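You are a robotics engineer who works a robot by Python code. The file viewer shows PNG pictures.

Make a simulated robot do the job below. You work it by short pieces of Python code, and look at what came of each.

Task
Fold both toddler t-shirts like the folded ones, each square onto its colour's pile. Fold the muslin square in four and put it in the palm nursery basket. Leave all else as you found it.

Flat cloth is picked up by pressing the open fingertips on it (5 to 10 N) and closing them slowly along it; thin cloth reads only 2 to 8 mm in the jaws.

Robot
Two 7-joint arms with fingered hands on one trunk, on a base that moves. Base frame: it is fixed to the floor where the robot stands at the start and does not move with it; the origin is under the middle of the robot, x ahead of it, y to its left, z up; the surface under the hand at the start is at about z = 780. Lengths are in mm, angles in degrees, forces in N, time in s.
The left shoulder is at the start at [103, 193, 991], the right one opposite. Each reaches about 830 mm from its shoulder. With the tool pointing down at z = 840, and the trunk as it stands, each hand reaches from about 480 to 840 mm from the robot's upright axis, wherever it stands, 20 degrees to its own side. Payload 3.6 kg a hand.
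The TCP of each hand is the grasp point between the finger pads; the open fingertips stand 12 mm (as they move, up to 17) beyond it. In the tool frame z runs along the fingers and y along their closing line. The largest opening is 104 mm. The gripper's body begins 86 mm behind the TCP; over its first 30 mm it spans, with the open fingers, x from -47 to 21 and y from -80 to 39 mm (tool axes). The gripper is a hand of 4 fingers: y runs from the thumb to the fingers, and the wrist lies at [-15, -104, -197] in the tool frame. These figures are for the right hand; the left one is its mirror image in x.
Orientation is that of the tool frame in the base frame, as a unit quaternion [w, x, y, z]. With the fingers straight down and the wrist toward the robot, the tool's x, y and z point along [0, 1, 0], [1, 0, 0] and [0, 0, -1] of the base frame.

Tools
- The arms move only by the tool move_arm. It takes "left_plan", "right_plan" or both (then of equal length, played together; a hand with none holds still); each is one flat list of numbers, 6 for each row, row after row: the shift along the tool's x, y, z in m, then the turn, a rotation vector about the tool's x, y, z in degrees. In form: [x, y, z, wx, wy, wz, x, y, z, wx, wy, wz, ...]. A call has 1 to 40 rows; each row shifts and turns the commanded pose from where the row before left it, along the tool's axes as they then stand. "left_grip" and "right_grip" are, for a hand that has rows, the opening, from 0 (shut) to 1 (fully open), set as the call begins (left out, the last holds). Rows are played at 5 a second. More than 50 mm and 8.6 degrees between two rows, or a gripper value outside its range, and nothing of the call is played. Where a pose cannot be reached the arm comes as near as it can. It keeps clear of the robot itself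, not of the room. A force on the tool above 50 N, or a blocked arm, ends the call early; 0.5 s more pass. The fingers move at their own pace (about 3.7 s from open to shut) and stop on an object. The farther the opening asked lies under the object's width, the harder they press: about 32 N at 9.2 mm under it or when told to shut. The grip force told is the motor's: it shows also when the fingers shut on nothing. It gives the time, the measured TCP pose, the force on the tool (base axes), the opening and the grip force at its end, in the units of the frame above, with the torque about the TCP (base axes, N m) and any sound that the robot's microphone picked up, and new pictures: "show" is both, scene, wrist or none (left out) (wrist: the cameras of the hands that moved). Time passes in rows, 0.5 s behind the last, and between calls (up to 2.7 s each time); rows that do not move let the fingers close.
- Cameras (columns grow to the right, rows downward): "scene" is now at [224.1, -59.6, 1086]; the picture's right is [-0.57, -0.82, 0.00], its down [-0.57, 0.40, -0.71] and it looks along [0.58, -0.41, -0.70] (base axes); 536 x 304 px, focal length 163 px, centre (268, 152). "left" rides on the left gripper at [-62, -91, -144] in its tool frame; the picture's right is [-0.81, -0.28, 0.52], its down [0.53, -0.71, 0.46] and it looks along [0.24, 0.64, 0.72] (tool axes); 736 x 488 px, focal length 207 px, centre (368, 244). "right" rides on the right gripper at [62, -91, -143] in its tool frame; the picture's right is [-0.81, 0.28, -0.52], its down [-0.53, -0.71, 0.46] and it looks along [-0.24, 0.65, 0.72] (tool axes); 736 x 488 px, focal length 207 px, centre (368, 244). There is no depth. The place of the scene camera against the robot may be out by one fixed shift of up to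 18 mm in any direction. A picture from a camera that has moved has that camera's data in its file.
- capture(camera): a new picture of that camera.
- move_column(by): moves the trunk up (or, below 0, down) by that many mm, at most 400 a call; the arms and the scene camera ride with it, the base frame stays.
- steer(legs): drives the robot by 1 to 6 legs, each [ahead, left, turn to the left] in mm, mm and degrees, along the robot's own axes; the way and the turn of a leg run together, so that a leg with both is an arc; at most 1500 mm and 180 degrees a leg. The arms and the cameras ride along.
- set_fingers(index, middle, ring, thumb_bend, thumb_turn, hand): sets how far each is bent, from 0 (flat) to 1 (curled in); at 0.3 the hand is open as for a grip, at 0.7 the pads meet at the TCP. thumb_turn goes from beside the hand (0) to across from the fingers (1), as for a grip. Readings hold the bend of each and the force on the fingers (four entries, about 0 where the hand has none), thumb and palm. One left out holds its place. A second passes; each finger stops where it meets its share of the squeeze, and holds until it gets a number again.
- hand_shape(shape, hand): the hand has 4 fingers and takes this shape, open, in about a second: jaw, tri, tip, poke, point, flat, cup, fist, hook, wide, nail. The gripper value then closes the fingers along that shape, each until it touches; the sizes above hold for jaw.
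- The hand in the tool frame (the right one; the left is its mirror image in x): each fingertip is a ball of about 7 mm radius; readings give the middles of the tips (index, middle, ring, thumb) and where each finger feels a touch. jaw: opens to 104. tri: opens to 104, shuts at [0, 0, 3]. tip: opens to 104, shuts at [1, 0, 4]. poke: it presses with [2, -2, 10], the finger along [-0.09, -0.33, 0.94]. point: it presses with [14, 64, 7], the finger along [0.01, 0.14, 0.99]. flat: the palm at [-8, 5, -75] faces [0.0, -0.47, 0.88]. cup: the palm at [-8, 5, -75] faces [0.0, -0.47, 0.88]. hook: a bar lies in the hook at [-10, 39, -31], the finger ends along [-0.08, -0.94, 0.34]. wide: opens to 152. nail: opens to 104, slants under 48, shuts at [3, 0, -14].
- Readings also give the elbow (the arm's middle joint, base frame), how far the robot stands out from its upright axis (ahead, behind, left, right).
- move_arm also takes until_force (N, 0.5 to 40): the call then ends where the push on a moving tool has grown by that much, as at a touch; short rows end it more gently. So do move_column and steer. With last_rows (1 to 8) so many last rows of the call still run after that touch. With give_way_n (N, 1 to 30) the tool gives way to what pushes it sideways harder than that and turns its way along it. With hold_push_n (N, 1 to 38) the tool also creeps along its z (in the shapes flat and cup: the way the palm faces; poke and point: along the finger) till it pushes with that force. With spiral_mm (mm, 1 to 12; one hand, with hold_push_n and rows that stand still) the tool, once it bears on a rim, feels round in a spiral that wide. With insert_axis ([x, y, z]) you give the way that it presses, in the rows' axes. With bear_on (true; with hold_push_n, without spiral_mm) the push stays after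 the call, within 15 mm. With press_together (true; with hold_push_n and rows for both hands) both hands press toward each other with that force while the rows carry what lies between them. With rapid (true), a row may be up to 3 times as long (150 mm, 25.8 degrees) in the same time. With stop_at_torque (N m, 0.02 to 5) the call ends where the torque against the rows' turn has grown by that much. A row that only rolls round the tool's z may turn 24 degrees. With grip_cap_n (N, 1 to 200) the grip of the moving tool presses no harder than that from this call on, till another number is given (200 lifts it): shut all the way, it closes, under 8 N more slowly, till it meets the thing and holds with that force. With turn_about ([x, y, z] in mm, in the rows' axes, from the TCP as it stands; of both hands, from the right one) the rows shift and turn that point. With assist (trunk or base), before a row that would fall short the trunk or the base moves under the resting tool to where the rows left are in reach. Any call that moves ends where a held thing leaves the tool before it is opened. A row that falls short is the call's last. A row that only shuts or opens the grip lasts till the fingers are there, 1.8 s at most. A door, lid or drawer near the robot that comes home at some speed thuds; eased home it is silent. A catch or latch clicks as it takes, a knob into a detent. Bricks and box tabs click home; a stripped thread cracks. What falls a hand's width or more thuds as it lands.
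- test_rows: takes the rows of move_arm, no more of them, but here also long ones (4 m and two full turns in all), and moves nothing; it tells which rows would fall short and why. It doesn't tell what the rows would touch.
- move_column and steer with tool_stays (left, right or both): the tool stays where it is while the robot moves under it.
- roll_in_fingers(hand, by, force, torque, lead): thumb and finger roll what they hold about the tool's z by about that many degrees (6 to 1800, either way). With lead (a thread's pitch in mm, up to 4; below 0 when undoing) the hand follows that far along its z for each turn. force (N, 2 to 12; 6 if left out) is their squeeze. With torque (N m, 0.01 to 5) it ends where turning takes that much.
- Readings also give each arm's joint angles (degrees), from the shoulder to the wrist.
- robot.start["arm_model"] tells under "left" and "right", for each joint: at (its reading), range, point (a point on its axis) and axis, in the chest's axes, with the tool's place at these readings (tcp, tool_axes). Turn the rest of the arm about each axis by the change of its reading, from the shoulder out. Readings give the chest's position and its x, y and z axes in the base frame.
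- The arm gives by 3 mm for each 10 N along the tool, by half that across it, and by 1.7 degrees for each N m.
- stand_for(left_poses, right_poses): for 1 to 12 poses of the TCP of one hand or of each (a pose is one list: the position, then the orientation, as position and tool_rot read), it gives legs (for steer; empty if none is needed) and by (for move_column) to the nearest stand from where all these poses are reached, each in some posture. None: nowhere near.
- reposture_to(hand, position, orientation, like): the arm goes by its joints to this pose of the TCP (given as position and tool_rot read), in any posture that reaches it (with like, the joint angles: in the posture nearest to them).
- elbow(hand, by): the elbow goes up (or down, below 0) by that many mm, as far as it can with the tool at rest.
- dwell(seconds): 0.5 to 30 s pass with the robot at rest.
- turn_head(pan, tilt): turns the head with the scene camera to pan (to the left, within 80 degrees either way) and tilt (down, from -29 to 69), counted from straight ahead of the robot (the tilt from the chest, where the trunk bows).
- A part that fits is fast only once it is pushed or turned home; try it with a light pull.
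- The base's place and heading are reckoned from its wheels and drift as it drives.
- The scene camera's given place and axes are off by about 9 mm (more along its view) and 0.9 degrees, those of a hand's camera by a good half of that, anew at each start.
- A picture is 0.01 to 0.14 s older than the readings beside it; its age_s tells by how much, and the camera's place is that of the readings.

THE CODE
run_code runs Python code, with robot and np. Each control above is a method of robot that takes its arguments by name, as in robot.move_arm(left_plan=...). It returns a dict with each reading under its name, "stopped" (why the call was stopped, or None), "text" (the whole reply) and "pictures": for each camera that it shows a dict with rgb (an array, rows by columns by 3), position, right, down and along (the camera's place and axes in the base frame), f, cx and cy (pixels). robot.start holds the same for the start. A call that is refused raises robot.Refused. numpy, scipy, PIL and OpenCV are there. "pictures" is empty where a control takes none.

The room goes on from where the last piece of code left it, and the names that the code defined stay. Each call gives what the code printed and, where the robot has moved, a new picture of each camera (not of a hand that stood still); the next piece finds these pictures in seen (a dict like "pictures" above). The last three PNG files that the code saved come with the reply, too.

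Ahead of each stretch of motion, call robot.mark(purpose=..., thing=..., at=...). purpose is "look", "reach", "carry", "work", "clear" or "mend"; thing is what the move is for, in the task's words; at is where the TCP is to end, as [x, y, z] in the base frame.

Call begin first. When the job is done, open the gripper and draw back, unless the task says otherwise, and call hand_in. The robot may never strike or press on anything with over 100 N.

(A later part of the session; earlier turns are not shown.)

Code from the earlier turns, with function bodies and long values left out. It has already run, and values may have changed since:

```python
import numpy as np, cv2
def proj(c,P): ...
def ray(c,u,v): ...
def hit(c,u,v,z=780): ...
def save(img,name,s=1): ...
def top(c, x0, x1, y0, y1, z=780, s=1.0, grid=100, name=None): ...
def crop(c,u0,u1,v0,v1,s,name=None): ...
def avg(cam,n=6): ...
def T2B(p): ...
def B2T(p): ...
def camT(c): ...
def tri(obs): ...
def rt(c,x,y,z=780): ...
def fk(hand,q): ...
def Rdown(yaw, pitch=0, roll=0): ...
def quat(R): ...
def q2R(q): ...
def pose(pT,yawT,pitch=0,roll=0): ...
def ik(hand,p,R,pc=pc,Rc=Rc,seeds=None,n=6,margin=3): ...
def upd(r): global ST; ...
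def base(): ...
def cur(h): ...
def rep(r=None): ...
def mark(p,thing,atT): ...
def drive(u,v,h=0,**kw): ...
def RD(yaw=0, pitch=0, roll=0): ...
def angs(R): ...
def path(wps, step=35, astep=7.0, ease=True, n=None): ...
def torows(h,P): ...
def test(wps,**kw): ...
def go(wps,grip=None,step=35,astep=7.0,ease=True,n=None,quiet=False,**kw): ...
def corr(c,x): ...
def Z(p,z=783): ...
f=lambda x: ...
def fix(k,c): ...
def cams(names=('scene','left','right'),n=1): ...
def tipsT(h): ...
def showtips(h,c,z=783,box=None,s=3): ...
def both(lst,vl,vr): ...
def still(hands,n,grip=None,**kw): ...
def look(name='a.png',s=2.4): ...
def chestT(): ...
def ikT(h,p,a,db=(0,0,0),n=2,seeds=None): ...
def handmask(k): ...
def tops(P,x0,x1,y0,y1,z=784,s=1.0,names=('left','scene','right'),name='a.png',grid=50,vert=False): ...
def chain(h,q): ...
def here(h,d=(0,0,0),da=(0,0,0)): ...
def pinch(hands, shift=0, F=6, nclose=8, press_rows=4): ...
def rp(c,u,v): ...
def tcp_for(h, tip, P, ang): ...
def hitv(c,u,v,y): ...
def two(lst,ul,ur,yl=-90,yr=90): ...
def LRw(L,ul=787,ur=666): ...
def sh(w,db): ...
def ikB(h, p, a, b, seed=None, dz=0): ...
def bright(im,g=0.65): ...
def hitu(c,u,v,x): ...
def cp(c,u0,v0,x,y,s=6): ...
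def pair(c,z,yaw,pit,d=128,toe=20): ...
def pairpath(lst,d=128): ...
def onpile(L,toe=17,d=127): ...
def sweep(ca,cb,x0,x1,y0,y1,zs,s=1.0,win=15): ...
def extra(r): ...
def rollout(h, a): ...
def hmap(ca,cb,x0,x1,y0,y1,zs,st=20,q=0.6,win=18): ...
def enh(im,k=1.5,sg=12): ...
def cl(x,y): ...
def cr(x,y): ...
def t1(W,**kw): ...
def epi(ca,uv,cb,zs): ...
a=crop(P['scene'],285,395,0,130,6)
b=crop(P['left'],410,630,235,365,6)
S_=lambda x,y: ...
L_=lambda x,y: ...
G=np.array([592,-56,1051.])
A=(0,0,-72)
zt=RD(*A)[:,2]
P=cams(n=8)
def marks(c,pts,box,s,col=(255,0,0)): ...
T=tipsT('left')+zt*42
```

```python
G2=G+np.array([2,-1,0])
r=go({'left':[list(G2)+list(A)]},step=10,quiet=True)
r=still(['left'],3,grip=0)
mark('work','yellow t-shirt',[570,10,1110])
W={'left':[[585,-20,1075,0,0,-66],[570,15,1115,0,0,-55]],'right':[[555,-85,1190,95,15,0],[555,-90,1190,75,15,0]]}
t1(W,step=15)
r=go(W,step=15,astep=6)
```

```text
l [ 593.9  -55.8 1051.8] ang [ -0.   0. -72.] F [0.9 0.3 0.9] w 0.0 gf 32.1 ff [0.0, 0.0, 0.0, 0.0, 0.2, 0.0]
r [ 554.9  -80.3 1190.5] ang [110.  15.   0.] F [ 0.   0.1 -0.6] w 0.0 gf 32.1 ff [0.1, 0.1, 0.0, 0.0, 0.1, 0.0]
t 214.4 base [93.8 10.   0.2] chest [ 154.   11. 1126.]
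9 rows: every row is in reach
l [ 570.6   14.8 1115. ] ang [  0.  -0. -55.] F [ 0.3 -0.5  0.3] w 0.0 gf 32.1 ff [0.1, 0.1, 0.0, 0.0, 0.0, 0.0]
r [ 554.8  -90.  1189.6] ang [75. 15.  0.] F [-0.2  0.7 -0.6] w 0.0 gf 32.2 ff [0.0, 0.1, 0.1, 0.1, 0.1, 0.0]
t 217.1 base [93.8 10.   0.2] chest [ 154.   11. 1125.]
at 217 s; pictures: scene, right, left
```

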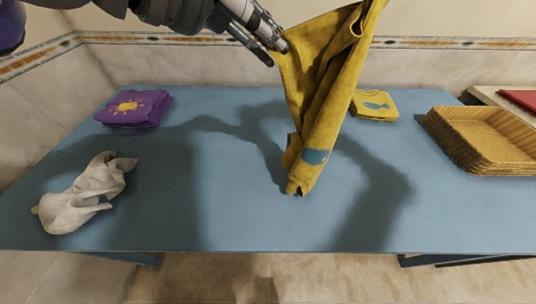

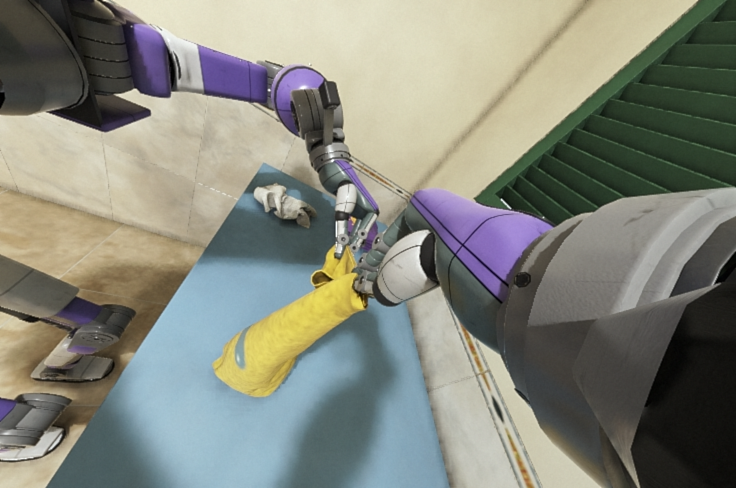

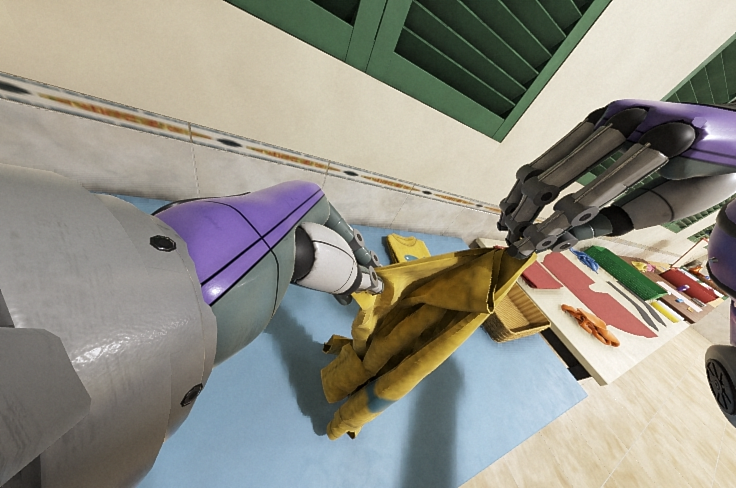

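```python
W={'left':[[565,40,1175,-5,15,-30],[570,40,1262,-5,30,-5]],'right':[[560,-90,1170,45,12,10],[565,-45,1150,15,10,35]]}
t1(W,step=22,astep=6)
r=go(W,step=22,astep=6)
```

```text
14 rows: left hand would fall short: row 9, 10, 11, 12, 13, 14 (row 9: the arm would meet the robot's body; short by 13.0 mm and 5.0 degrees; the last pose is in reach with the trunk moved by -100.0 mm; with assist the robot looks for a place from which the rows are in reach)
l [ 564.6   39.7 1194.3] ang [ -5.  19. -24.] F [ 0.4 -0.5 -0.5] w 0.0 gf 32.0 ff [0.0, 0.1, 0.0, 0.0, 0.0, 0.1]
r [ 562.1  -81.  1161.5] ang [32. 11. 18.] F [-0.3  0.6  0.2] w 0.0 gf 31.8 ff [0.0, 0.0, 0.0, 0.1, 0.0, 0.0]
t 223.2 base [93.8 10.   0.2] chest [ 154.   11. 1126.]
   left hand out of reach, approached as far as the arm can : row 9 (row 9: the arm would meet the robot's body; short by 13.0 mm and 5.0 degrees)
at 223 s; pictures: scene, right, left
```

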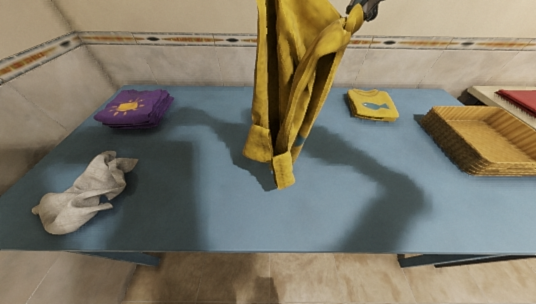

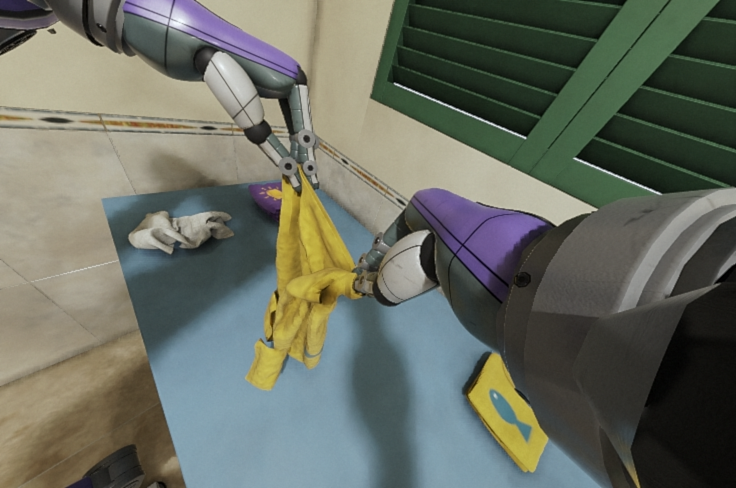

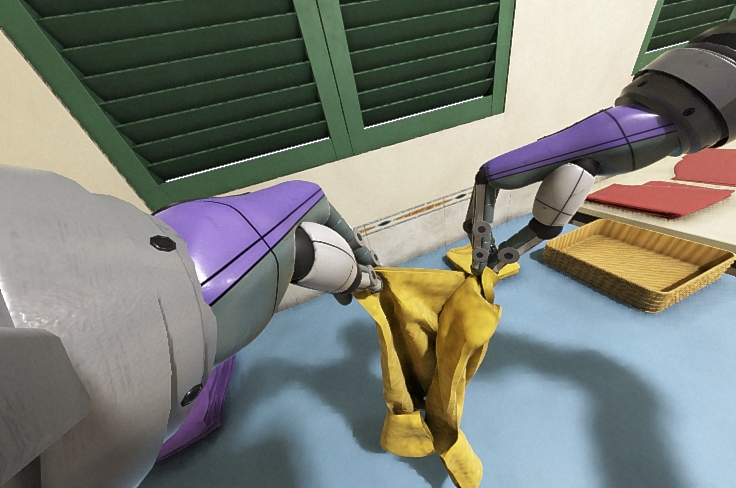

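```python
def ok(W,**kw):
    P_=path(W,**kw);N=len(list(P_.values())[0])
    if N>40: P_=path(W,**{**kw,'n':40,'ease':False})
    t=robot.test_rows(**{h+'_plan':torows(h,P_[h]).ravel().tolist() for h in P_})['text']
    good='every row is in reach' in t
    if not good: print(N,'rows:',' | '.join(l for l in t.split('\n') if 'fingertips at' not in l)[:500])
    return good
def sgo(W,**kw):
    pk={k:kw[k] for k in('step','astep','ease','n') if k in kw}
    if not ok(W,**pk): raise RuntimeError('not in reach')
    return go(W,**kw)
W={'left':[[590,85,1230,-12,25,-14],[610,110,1265,-18,30,-5]],'right':[[585,-25,1160,20,10,32],[605,25,1155,10,10,45]]}
r=sgo(W,step=20,astep=6,quiet=True)
r=still(['right'],2,grip=0.45)
mark('reach','yellow t-shirt',[600,-80,1020])
W={'right':[[598,-20,1180,10,10,48],[590,-90,1120,5,5,60],[590,-110,1030,0,0,72]]}
r=sgo(W,step=25,astep=6)
r=robot.dwell(seconds=1);upd(r)
```

```text
l [ 610.1  109.7 1265. ] ang [-18.  30.  -5.] F [ 0.1 -0.4 -0.2] w 0.0 gf 32.6 ff [0.1, 0.0, 0.0, 0.0, 0.1, 0.0]
r [ 605.2   24.9 1154.6] ang [10. 10. 45.] F [-0.4  0.5 -0.1] w 46.7 gf 0.0 ff [0.0, 0.1, 0.1, 0.0, 0.0, 0.0]
t 230.9 base [93.8 10.   0.2] chest [ 154.   11. 1124.]
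l [ 610.2  109.9 1264.8] ang [-18.  30.  -5.] F [ 0.3 -0.1 -0.2] w 0.0 gf 32.7 ff [0.1, 0.0, 0.0, 0.0, 0.0, 0.0]
r [ 589.9 -109.7 1029.5] ang [-0. -0. 72.] F [-0.7  0.7 -0.5] w 46.7 gf 0.0 ff [0.1, 0.0, 0.0, 0.0, 0.0, 0.0]
t 234.3 base [93.8 10.   0.2] chest [ 154.   11. 1124.]
at 235 s; pictures: scene, right, left
```

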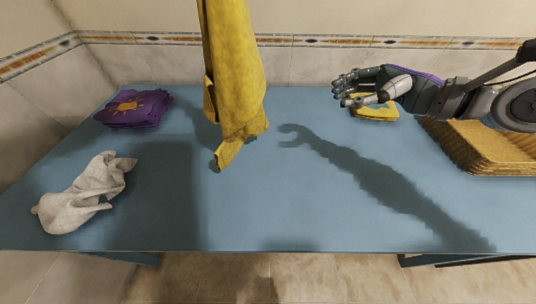

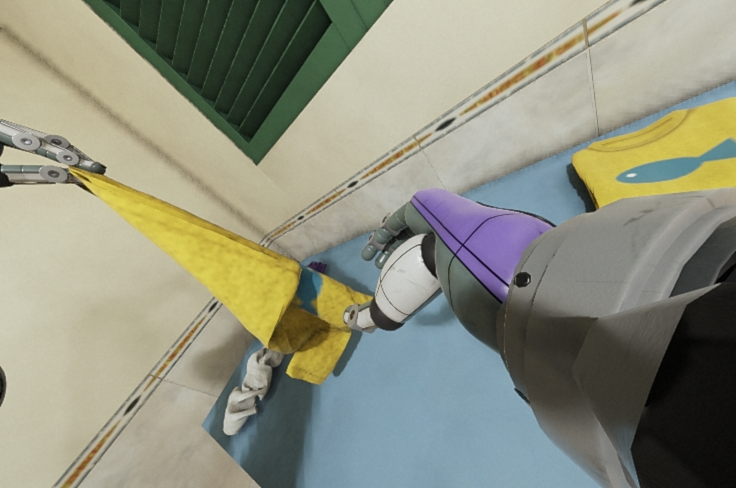

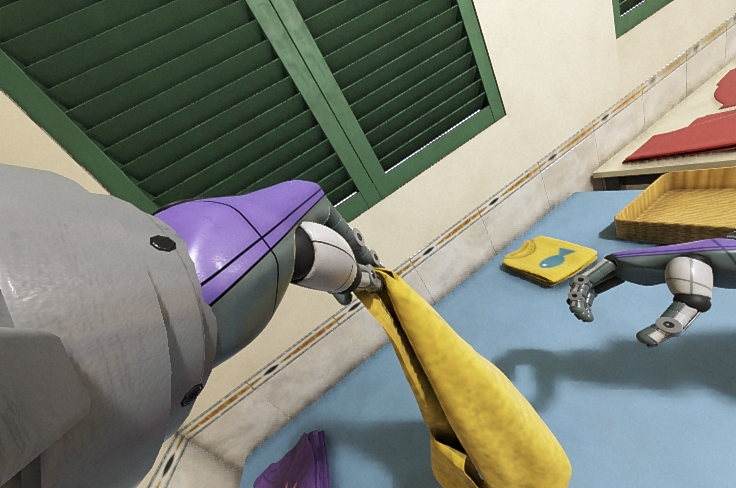

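```python
P=cams(n=12)
a=crop(P['scene'],175,295,0,180,4.5);b=crop(P['left'],350,590,255,488,3.48);c=crop(P['right'],160,390,200,400,3)
h=810
pad=lambda im:np.pad(im,((0,max(0,h-im.shape[0])),(0,0),(0,0)))[:h]
save(np.hstack([pad(enh(x,1.0,25)) for x in(a,b,c)]),'a.png')
```

```text
at 235 s; pictures: none, as the robot has not moved
```

View /workdir/runs/start0/a.png

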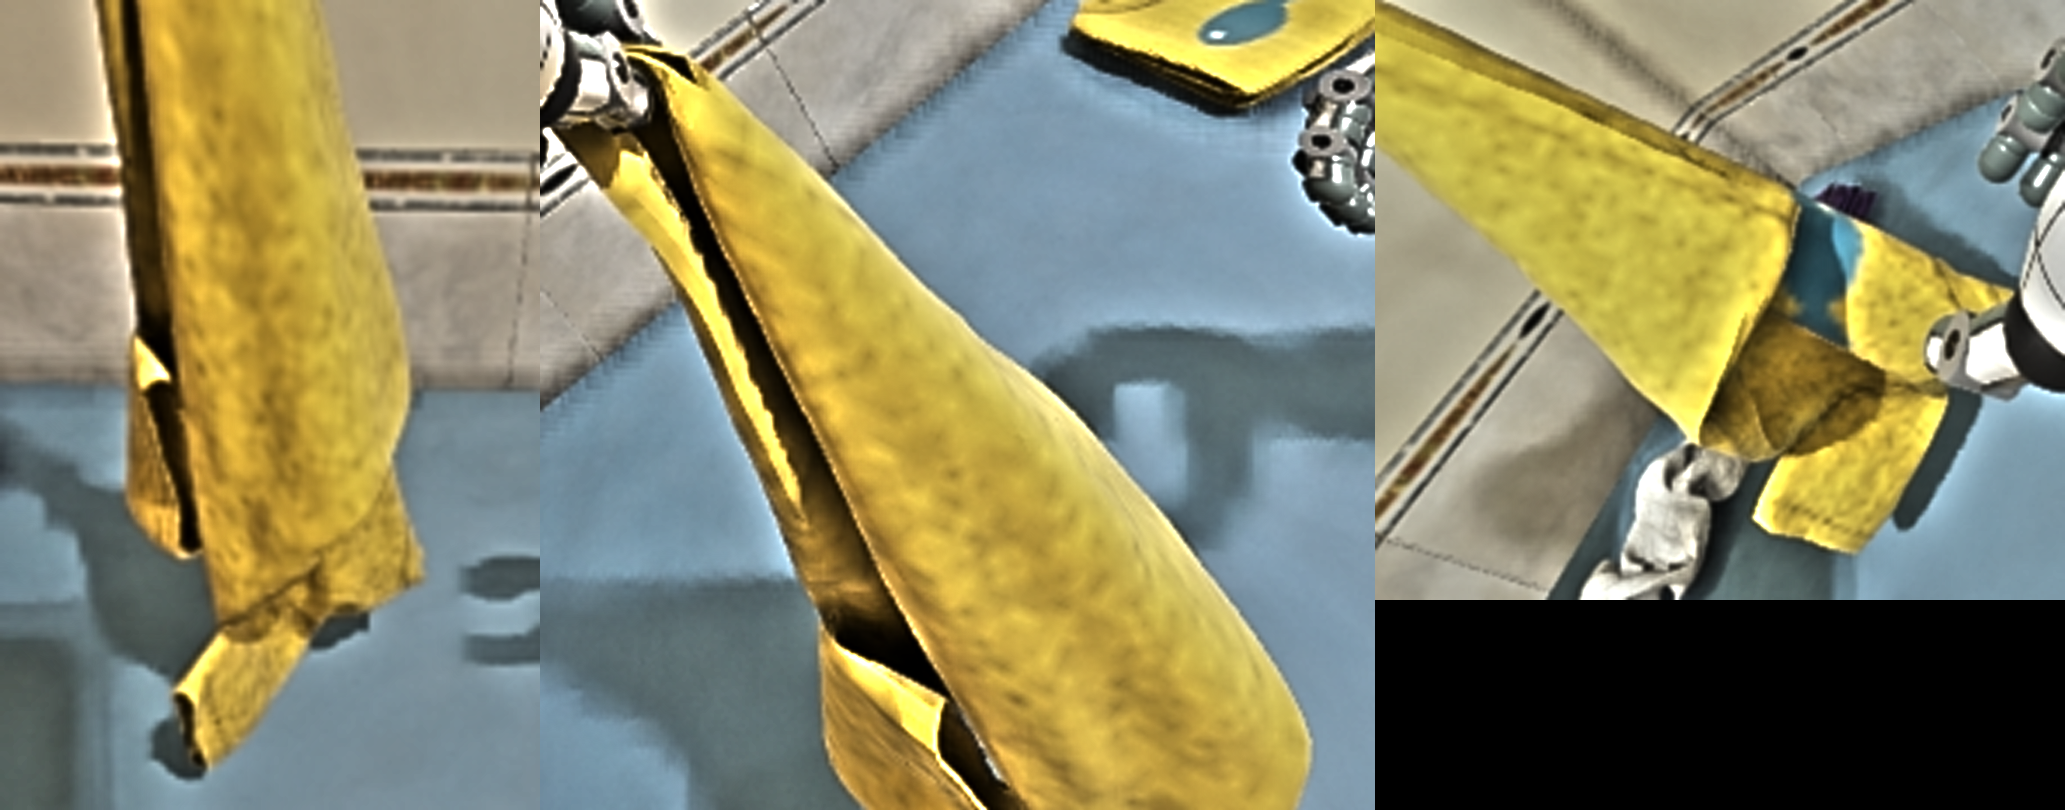

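```python
W={'left':[[600,90,1268,-55,30,-3],[575,60,1270,-98,28,0]],'right':[[580,-130,1020,0,0,72],[570,-150,1010,0,0,72]]}
r=sgo(W,step=20,astep=6)
r=robot.dwell(seconds=1);upd(r)
P=cams(n=12)
a=crop(P['scene'],200,340,0,190,4.26);c=crop(P['right'],130,400,200,430,3.52)
save(np.hstack([pad(enh(x,1.0,25)) for x in(a,c)]),'b.png')
```

```text
l [ 575.2   59.6 1269.4] ang [-98.  28.   0.] F [ 0.1 -0.  -0.3] w 0.0 gf 32.6 ff [0.0, 0.0, 0.0, 0.1, 0.0, 0.1]
r [ 570.4 -149.6 1009.5] ang [ 0.  0. 72.] F [-0.5  0.9 -0.4] w 46.7 gf 0.0 ff [0.0, 0.0, 0.0, 0.0, 0.0, 0.0]
t 238.9 base [93.8 10.   0.2] chest [ 154.   11. 1126.]
at 241 s; pictures: scene, right, left, b.png
```

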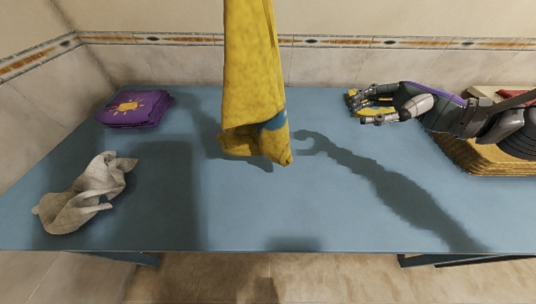

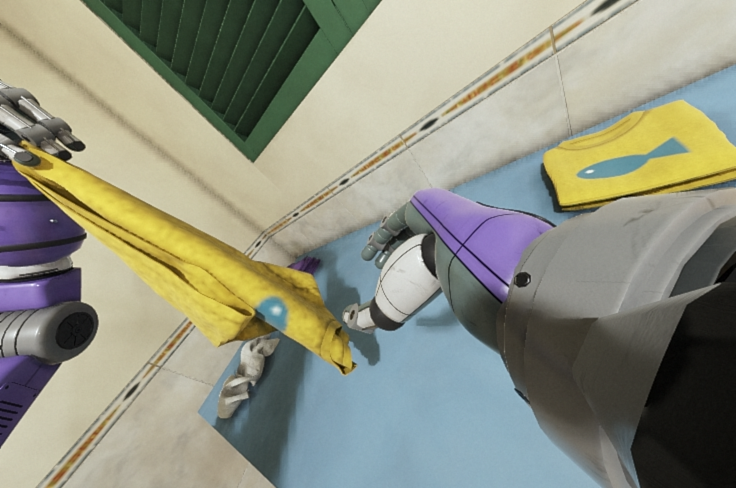

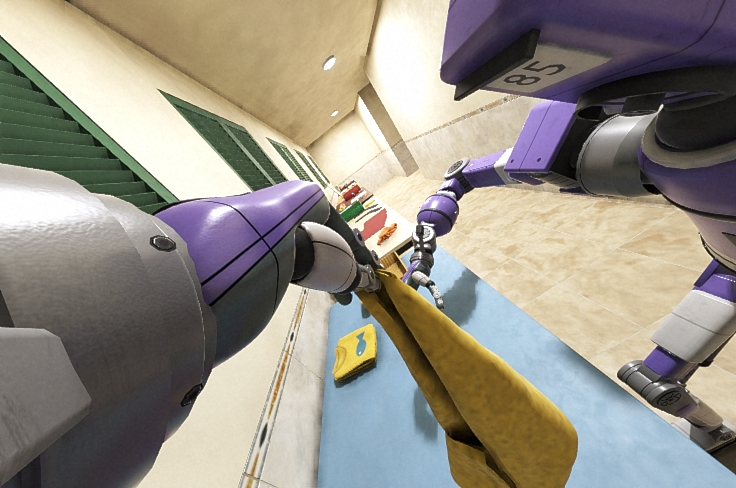

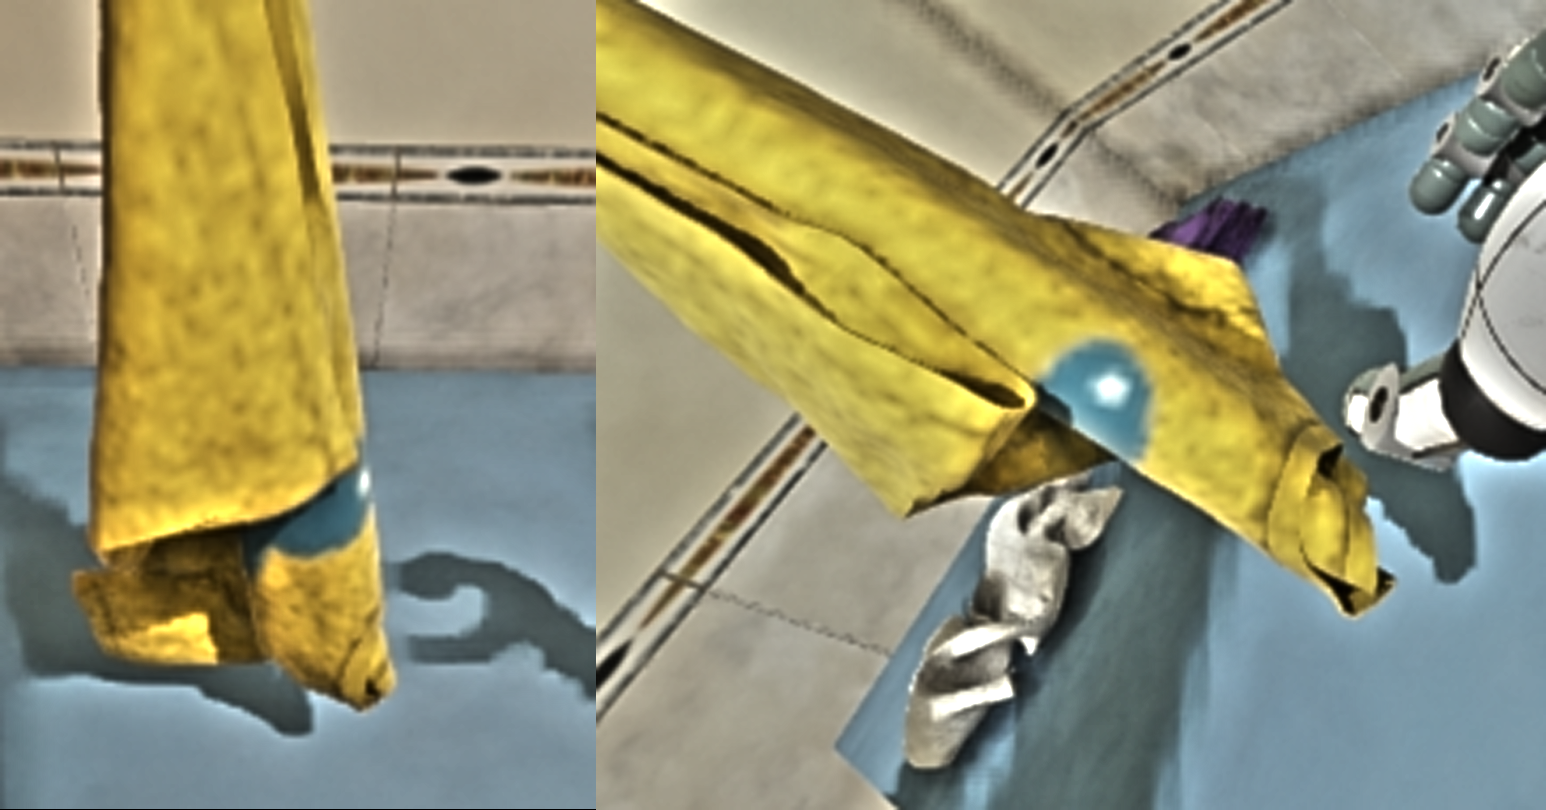

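```python
S_=lambda x,y:cp(P['scene'],200,0,x,y,4.26);R_=lambda x,y:cp(P['right'],130,200,x-596,y,3.52)
print('C',tri([S_(357,462),R_(1030,402)]))
print('turn',tri([S_(102,558),R_(906,516)]))
print('eye',tri([S_(365,485),R_(1108,388)]))
print('hem up',tri([S_(318,225),R_(790,280)]))
print('collar',tri([S_(368,708),R_(1352,614)]))
print(P['right']['position'])
a=crop(P['scene'],255,305,60,140,10);c=crop(P['right'],200,300,265,345,10)
save(np.hstack([enh(x,1.0,35) for x in(a,c)]),'c.png')
```

```text
C (array([ 538. ,    2.2, 1031.5]), array([0.7, 0.7]))
turn (array([ 502.2,  102. , 1014.4]), array([3.7, 3.7]))
eye (array([ 551.7,   -3.4, 1011.9]), array([2.3, 2.3]))
hem up (array([ 540.4,   21. , 1111.1]), array([4.3, 4.3]))
collar (array([524.6, -14.8, 880.5]), array([2.3, 2.3]))
[ 477.91859034 -266.49328511 1112.5       ]
at 241 s; pictures: c.png
```

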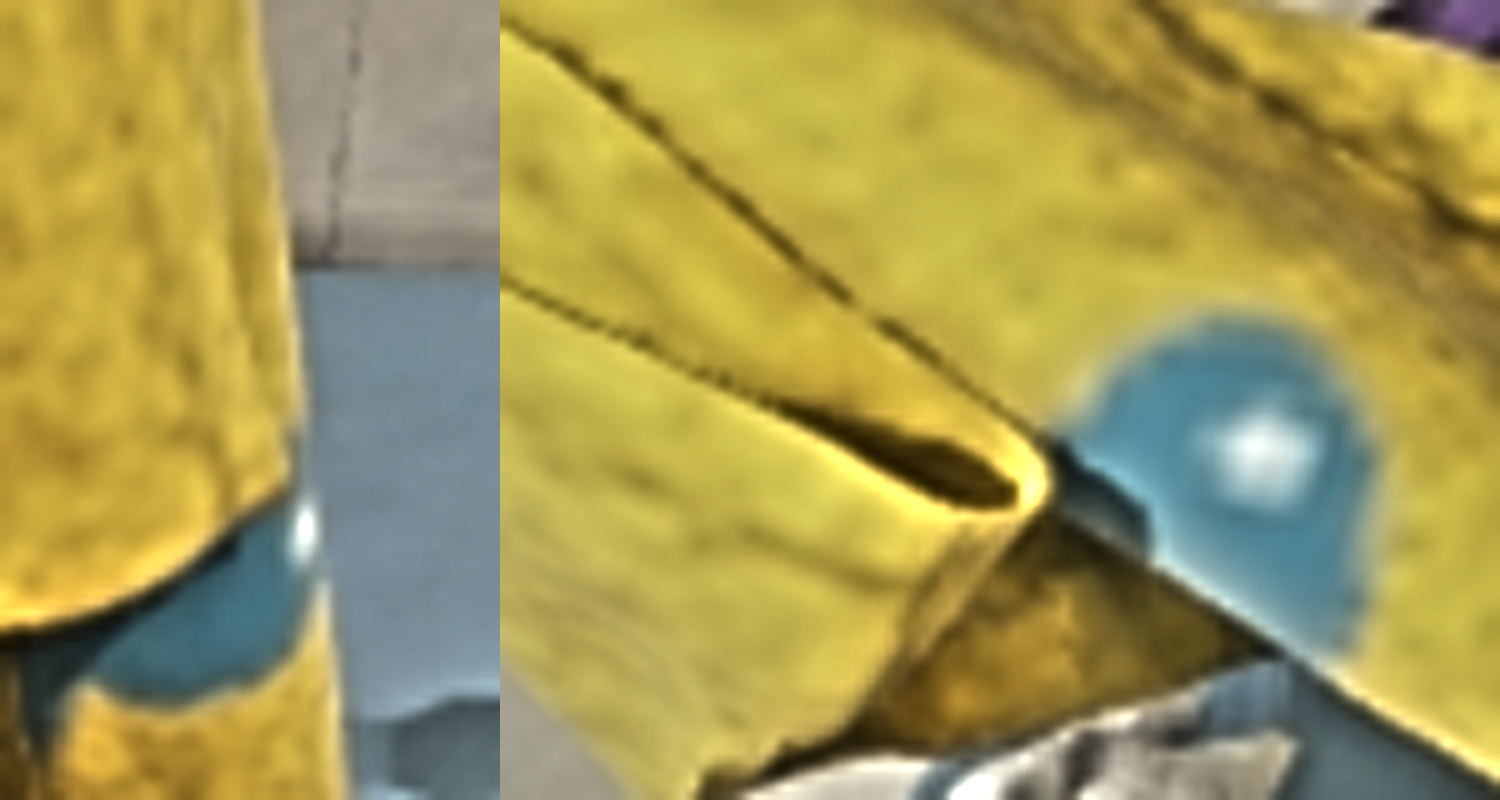

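```python
G=np.array([525,24,1048.]);A=(10,0,78);zt=RD(*A)[:,2]
mark('reach','yellow t-shirt',G)
r=sgo({'right':[list(G-zt*95)+list(A),list(G-zt*45)+list(A)]},step=25,grip=0.28)
P=cams(n=10)
T=tipsT('right')+zt*45;print(T.round())
save(np.hstack([marks(P['scene'],T,(230,350,30,150),6),marks(P['right'],T,(230,430,220,364),5)]),'a.png')
```

```text
l [ 575.1   59.7 1269.4] ang [-98.  28.  -0.] F [ 0.3 -0.1 -0.3] w 0.0 gf 31.7 ff [0.1, 0.1, 0.0, 0.0, 0.1, 0.0]
r [ 531.9  -19.4 1058. ] ang [10.  0. 78.] F [-0.8  1.3 -0.6] w 28.9 gf 0.0 ff [0.1, 0.0, 0.1, 0.1, 0.0, 0.0]
t 242.8 base [93.8 10.   0.2] chest [ 154.   11. 1126.]
[[ 544.   33. 1054.]
 [ 545.   29. 1037.]
 [ 547.   22. 1022.]
 [ 502.   23. 1048.]]
at 243 s; pictures: scene, right, a.png
```

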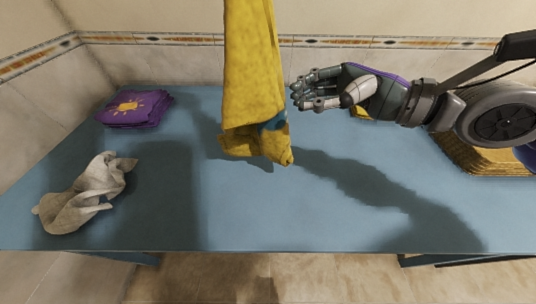

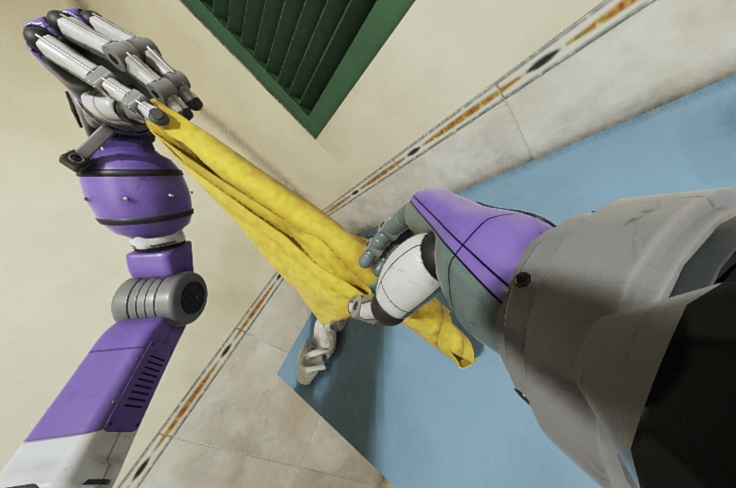

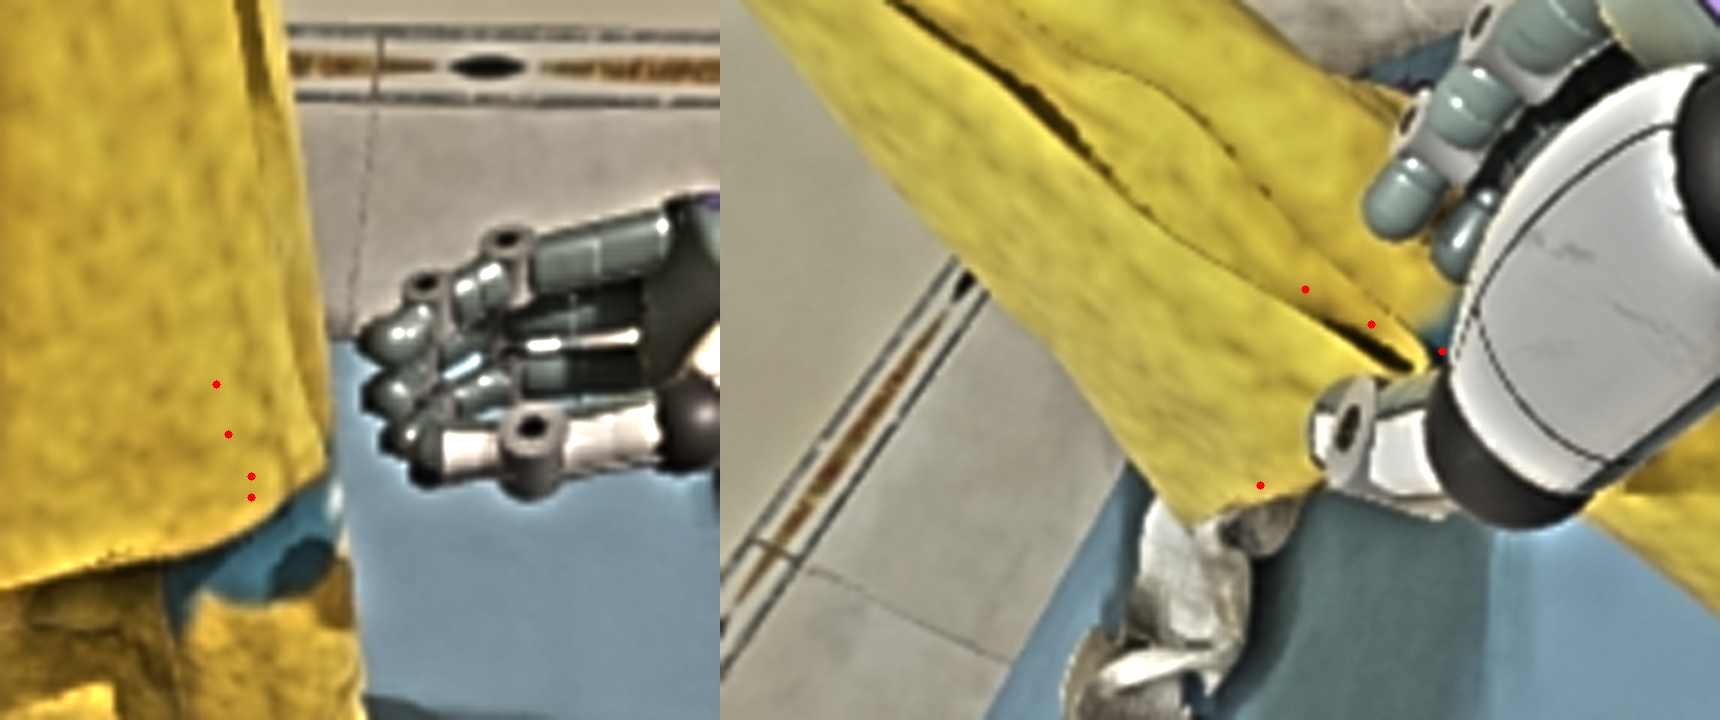

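```python
R_=lambda x,y:cp(P['right'],230,220,x-720,y,5)
for xy in[(1330,270),(1260,190),(1420,360),(1300,305)]:
    c,r_=R_(*xy);p=np.array(c['position']);print([(p+r_*(v-p[1])/r_[1]).round().tolist() for v in(0,10)])
G=np.array([527,24,1048.])
r=sgo({'right':[list(G-zt*25+[3,0,0])+list(A),list(G)+list(A)]},step=8)
P=cams(n=10)
save(np.hstack([marks(P['scene'],[],(230,350,30,150),6),marks(P['right'],[],(250,450,220,364),5)]),'b.png')
```

```text
[[536.0, 0.0, 1067.0], [540.0, 10.0, 1062.0]]
[[540.0, 0.0, 1087.0], [545.0, 10.0, 1083.0]]
[[533.0, 0.0, 1041.0], [537.0, 10.0, 1034.0]]
[[527.0, 0.0, 1069.0], [531.0, 10.0, 1064.0]]
l [ 575.3   59.8 1269.3] ang [-98.  28.  -0.] F [ 0.3 -0.1 -0.4] w 0.0 gf 32.0 ff [0.0, 0.0, 0.1, 0.1, 0.1, 0.0]
r [ 526.9   23.6 1047.1] ang [10. -0. 78.] F [-0.4  0.9 -0.6] w 28.9 gf 0.0 ff [0.1, 0.1, 0.0, 0.1, 0.0, 0.0]
t 244.7 base [93.8 10.   0.2] chest [ 154.   11. 1126.]
at 245 s; pictures: scene, right, b.png
```

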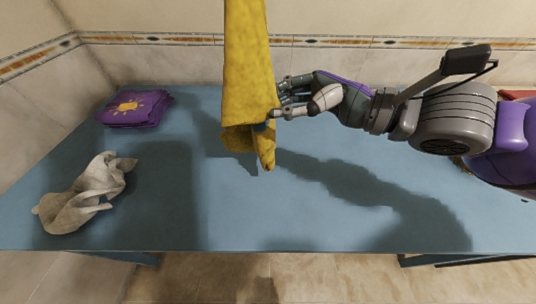

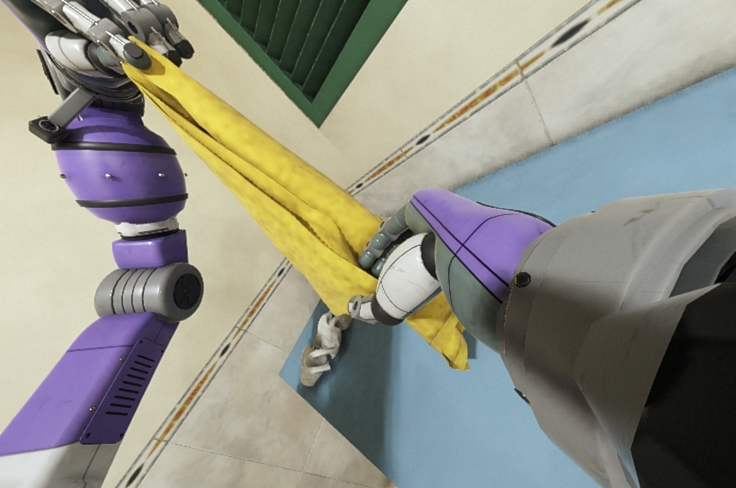

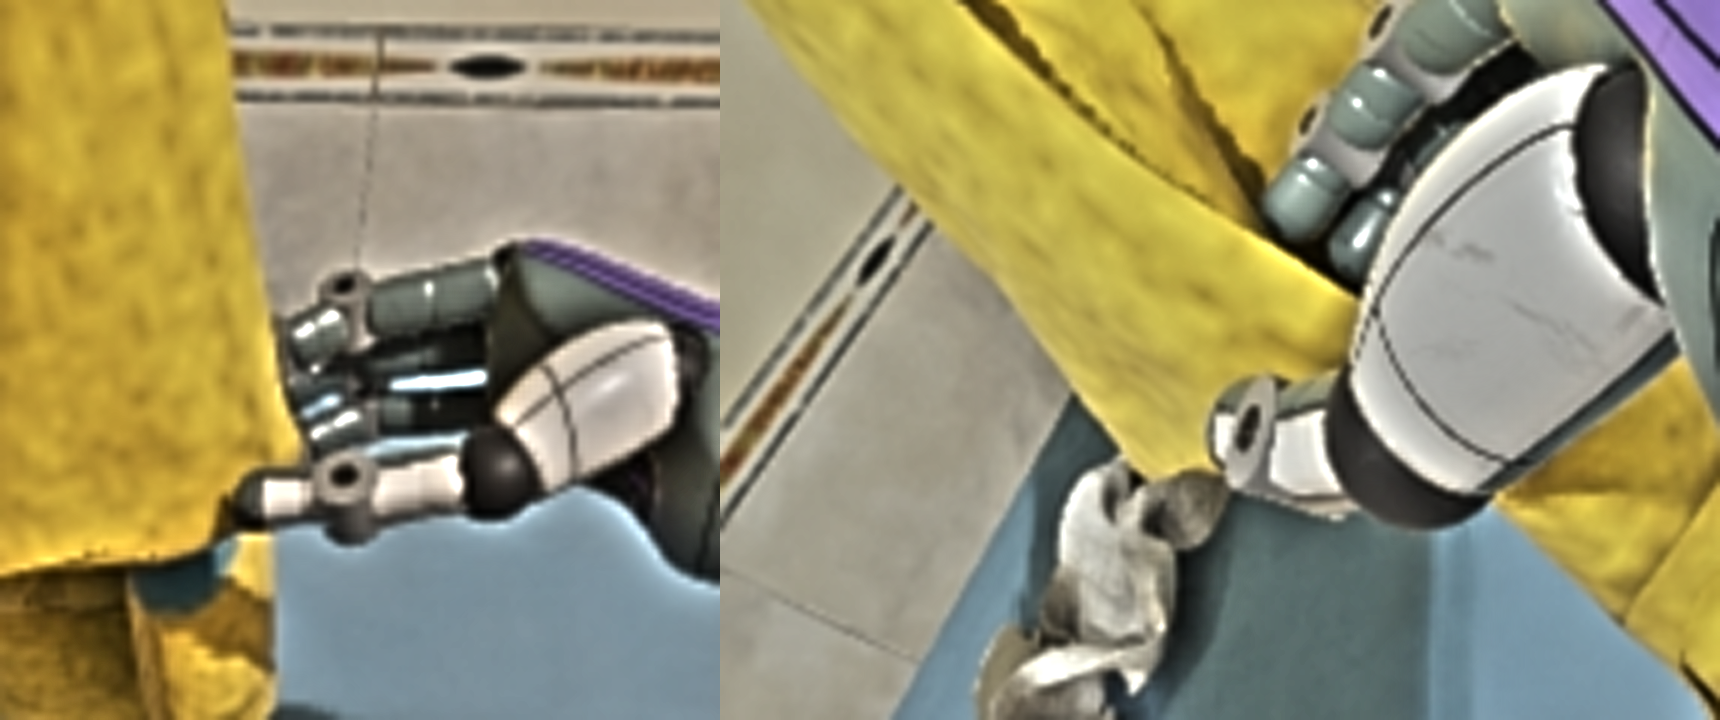

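```python
r=go({'right':[list(G+zt*4)+list(A)]},n=3,ease=False,grip=0,quiet=True)
r=still(['right'],4)
mark('work','yellow t-shirt',[560,-95,1200])
W={'left':[[570,90,1245,-60,24,0],[560,135,1205,-12,15,-8]],'right':[[540,-30,1110,10,5,55],[560,-90,1205,12,15,8]]}
r=sgo(W,step=20,astep=6)
r=robot.dwell(seconds=1);upd(r)
```

```text
l [ 575.3   59.7 1269.3] ang [-98.  28.  -0.] F [ 0.3 -0.2 -0.4] w 0.0 gf 32.5 ff [0.1, 0.0, 0.1, 0.0, 0.0, 0.0]
r [ 527.    27.6 1047.3] ang [10. -0. 78.] F [-0.4  0.8 -0.8] w 0.0 gf 31.9 ff [0.1, 0.1, 0.0, 0.0, 0.1, 0.0]
t 247.3 base [93.8 10.   0.2] chest [ 154.   11. 1126.]
l [ 561.   135.8 1205.6] ang [-12.  15.  -7.] F [ 0.2 -0.5 -0.1] w 0.0 gf 31.9 ff [0.0, 0.0, 0.0, 0.1, 0.0, 0.1]
r [ 560.2  -90.3 1205.2] ang [12. 15.  8.] F [ 0.1  0.6 -0.3] w 0.0 gf 31.8 ff [0.0, 0.0, 0.1, 0.1, 0.0, 0.0]
t 251.7 base [93.8  9.9  0.2] chest [ 154.   11. 1125.]
at 253 s; pictures: scene, right, left
```

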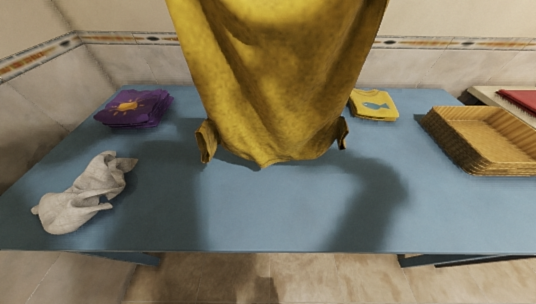

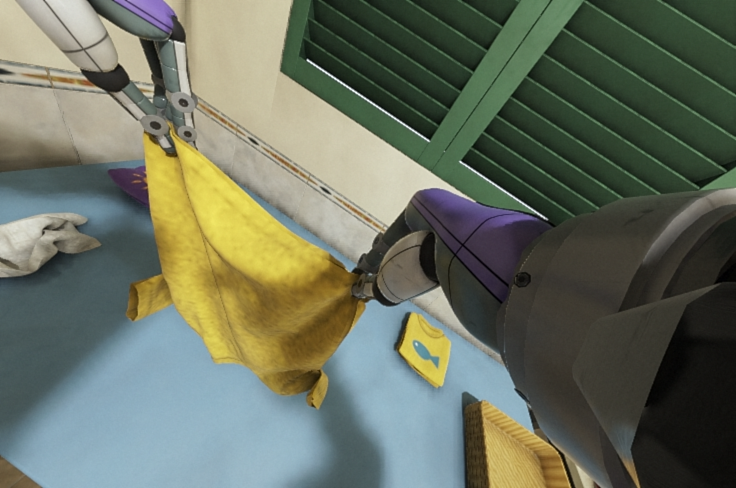

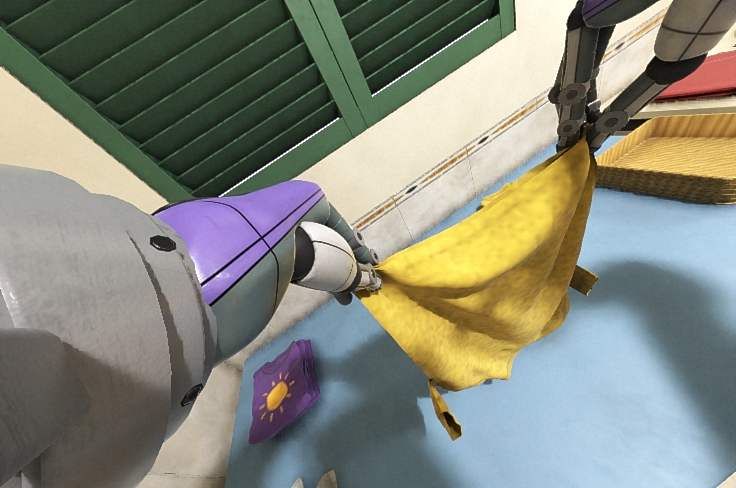

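```python
W={'left':[[560,158,1205,-4,10,-3]],'right':[[560,-113,1205,4,10,3]]}
r=sgo(W,n=10,ease=False,until_force=1.3)
r=robot.dwell(seconds=0.5);rep(r)
P=cams(n=6)
print(tri([rp(P['left'],507,379),rp(P['right'],216,362)]))
```

```text
STOPPED: stopped in row 9 (left hand): the force on the tool changed by as much as was asked; the commanded pose now lies on the row's line, as far along as the tool got
l [ 560.1  152.  1204.9] ang [-6. 11. -4.] F [ 0.3 -1.3  0.1] w 0.0 gf 32.0 ff [0.0, 0.0, 0.0, 0.0, 0.0, 0.1]
r [ 559.7 -106.8 1204.8] ang [ 6. 11.  4.] F [-0.1  1.  -0.2] w 0.0 gf 32.4 ff [0.1, 0.0, 0.1, 0.0, 0.0, 0.0]
t 255.6 base [93.8 10.   0.2] chest [ 154.   11. 1126.]
l [ 560.   152.1 1204.9] ang [-6. 11. -4.] F [ 0.3 -1.3  0.1] w 0.0 gf 31.8 ff [0.1, 0.0, 0.2, 0.0, 0.0, 0.1]
r [ 559.6 -106.6 1204.9] ang [ 6. 11.  4.] F [-0.3  1.1 -0.2] w 0.0 gf 31.6 ff [0.0, 0.0, 0.1, 0.1, 0.1, 0.1]
t 256.4 base [93.8 10.   0.2] chest [ 154.   11. 1126.]
(array([623.6,  56.5, 402.6]), array([9., 9.]))
at 257 s; pictures: scene, right, left
```

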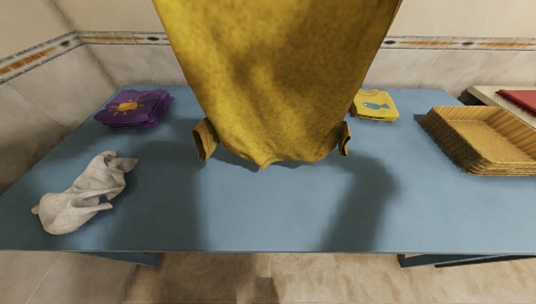

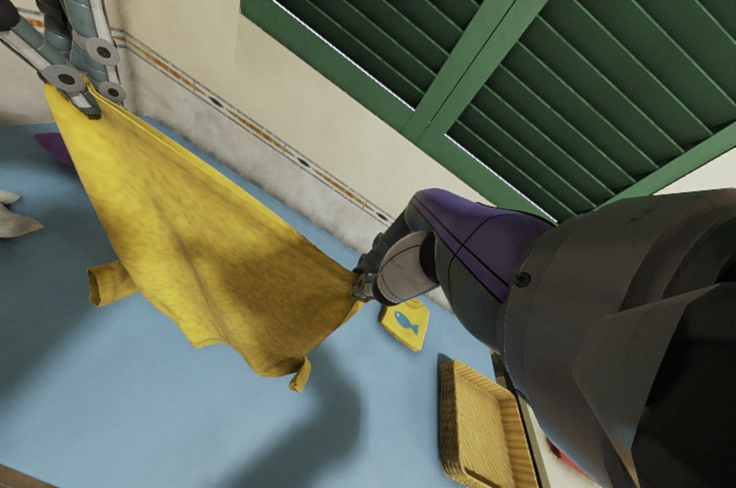

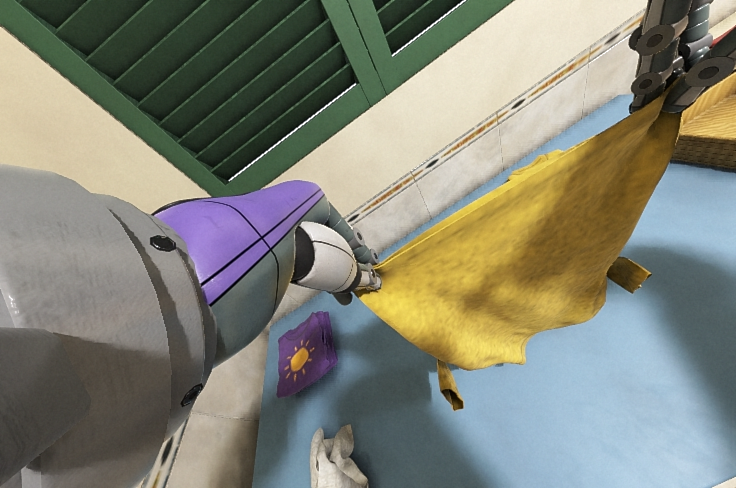

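```python
print('collar',tri([rp(P['scene'],263,169),rp(P['left'],524,364),rp(P['right'],194,347)]))
print('L sleeve',tri([rp(P['scene'],204,162),rp(P['left'],461,409),rp(P['right'],97,306)]))
print('R sleeve',tri([rp(P['scene'],345,155),rp(P['left'],634,292),rp(P['right'],301,391)]))
print('L armpit',tri([rp(P['scene'],208,119),rp(P['left'],440,361),rp(P['right'],120,261)]))
a=crop(P['scene'],180,370,80,185,5);b=crop(P['left'],420,665,235,425,2.76);c=crop(P['right'],75,325,230,405,3)
h=525
save(np.hstack([pad(enh(x,1.2,25)) for x in(a,c)]),'c.png')
```

```text
collar (array([540.9,  43. , 837.9]), array([2.9, 2.6, 4. ]))
L sleeve (array([517.5, 173.5, 896. ]), array([0.6, 2.4, 2.2]))
R sleeve (array([ 544.9, -152.7,  893.1]), array([3.8, 7.5, 4.6]))
L armpit (array([553.2, 152.4, 992.9]), array([6.3, 2.8, 4.4]))
at 257 s; pictures: c.png
```

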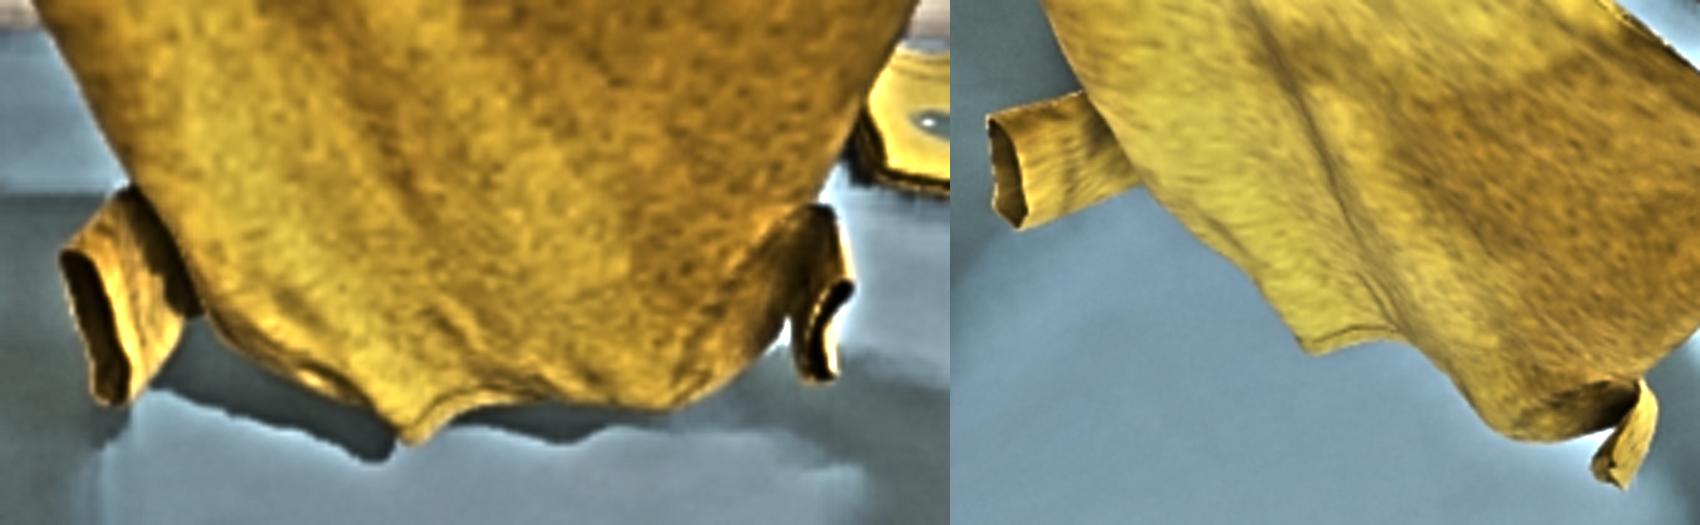

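```python
def hem2(L,vl=151,vr=-107): return {'left':[[w[0],vl,w[1],-4,w[2],0] for w in L],'right':[[w[0],vr,w[1],4,w[2],0] for w in L]}
mark('work','yellow t-shirt',[850,-107,806])
W=hem2([[510,1180,4],[500,1150,2],[530,1122,2],[600,1060,4],[720,945,6],[825,840,8],[852,806,8]])
r=sgo(W,step=20)
P=cams(n=4)
tops(P,430,900,-240,290,s=1.1)
```

```text
32 rows: right hand would fall short: row 3, 4 (row 3: the arm would meet the robot's body; short by 4.0 mm and 1.0 degrees; another posture of the arm reaches the last pose; with assist the robot looks for a place from which the rows are in reach)
Traceback (most recent call last):
  File "code88", line 5, in <module>
    r=sgo(W,step=20)
  File "code79", line 11, in sgo
    if not ok(W,**pk): raise RuntimeError('not in reach')
                       ^^^^^^^^^^^^^^^^^^^^^^^^^^^^^^^^^^
RuntimeError: not in reach
at 257 s; pictures: scene
```

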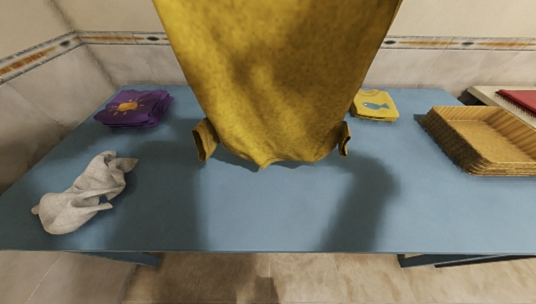

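```python
def hem2(L,vl=151,vr=-107): return {'left':[[w[0],vl,w[1],-w[3],w[2],0] for w in L],'right':[[w[0],vr,w[1],w[3],w[2],0] for w in L]}
W=hem2([[535,1178,4,14],[505,1148,0,18],[532,1120,0,15],[600,1060,3,10],[720,945,6,4],[825,840,8,2],[852,806,8,2]])
r=sgo(W,step=20)
P=cams(n=4)
tops(P,430,900,-240,290,s=1.1)
```

```text
l [849.7 152.4 805.5] ang [-2.  8.  0.] F [ 0.2 -1.5  0.1] w 0.0 gf 32.3 ff [0.0, 0.0, 0.0, 0.0, 0.1, 0.0]
r [ 851.3 -108.2  806.2] ang [ 2.  8. -0.] F [0.2 1.3 0.4] w 0.0 gf 32.0 ff [0.0, 0.0, 0.0, 0.0, 0.0, 0.0]
t 263.2 base [93.8 10.   0.2] chest [ 154.   11. 1126.]
at 263 s; pictures: scene, right, left, a.png
```

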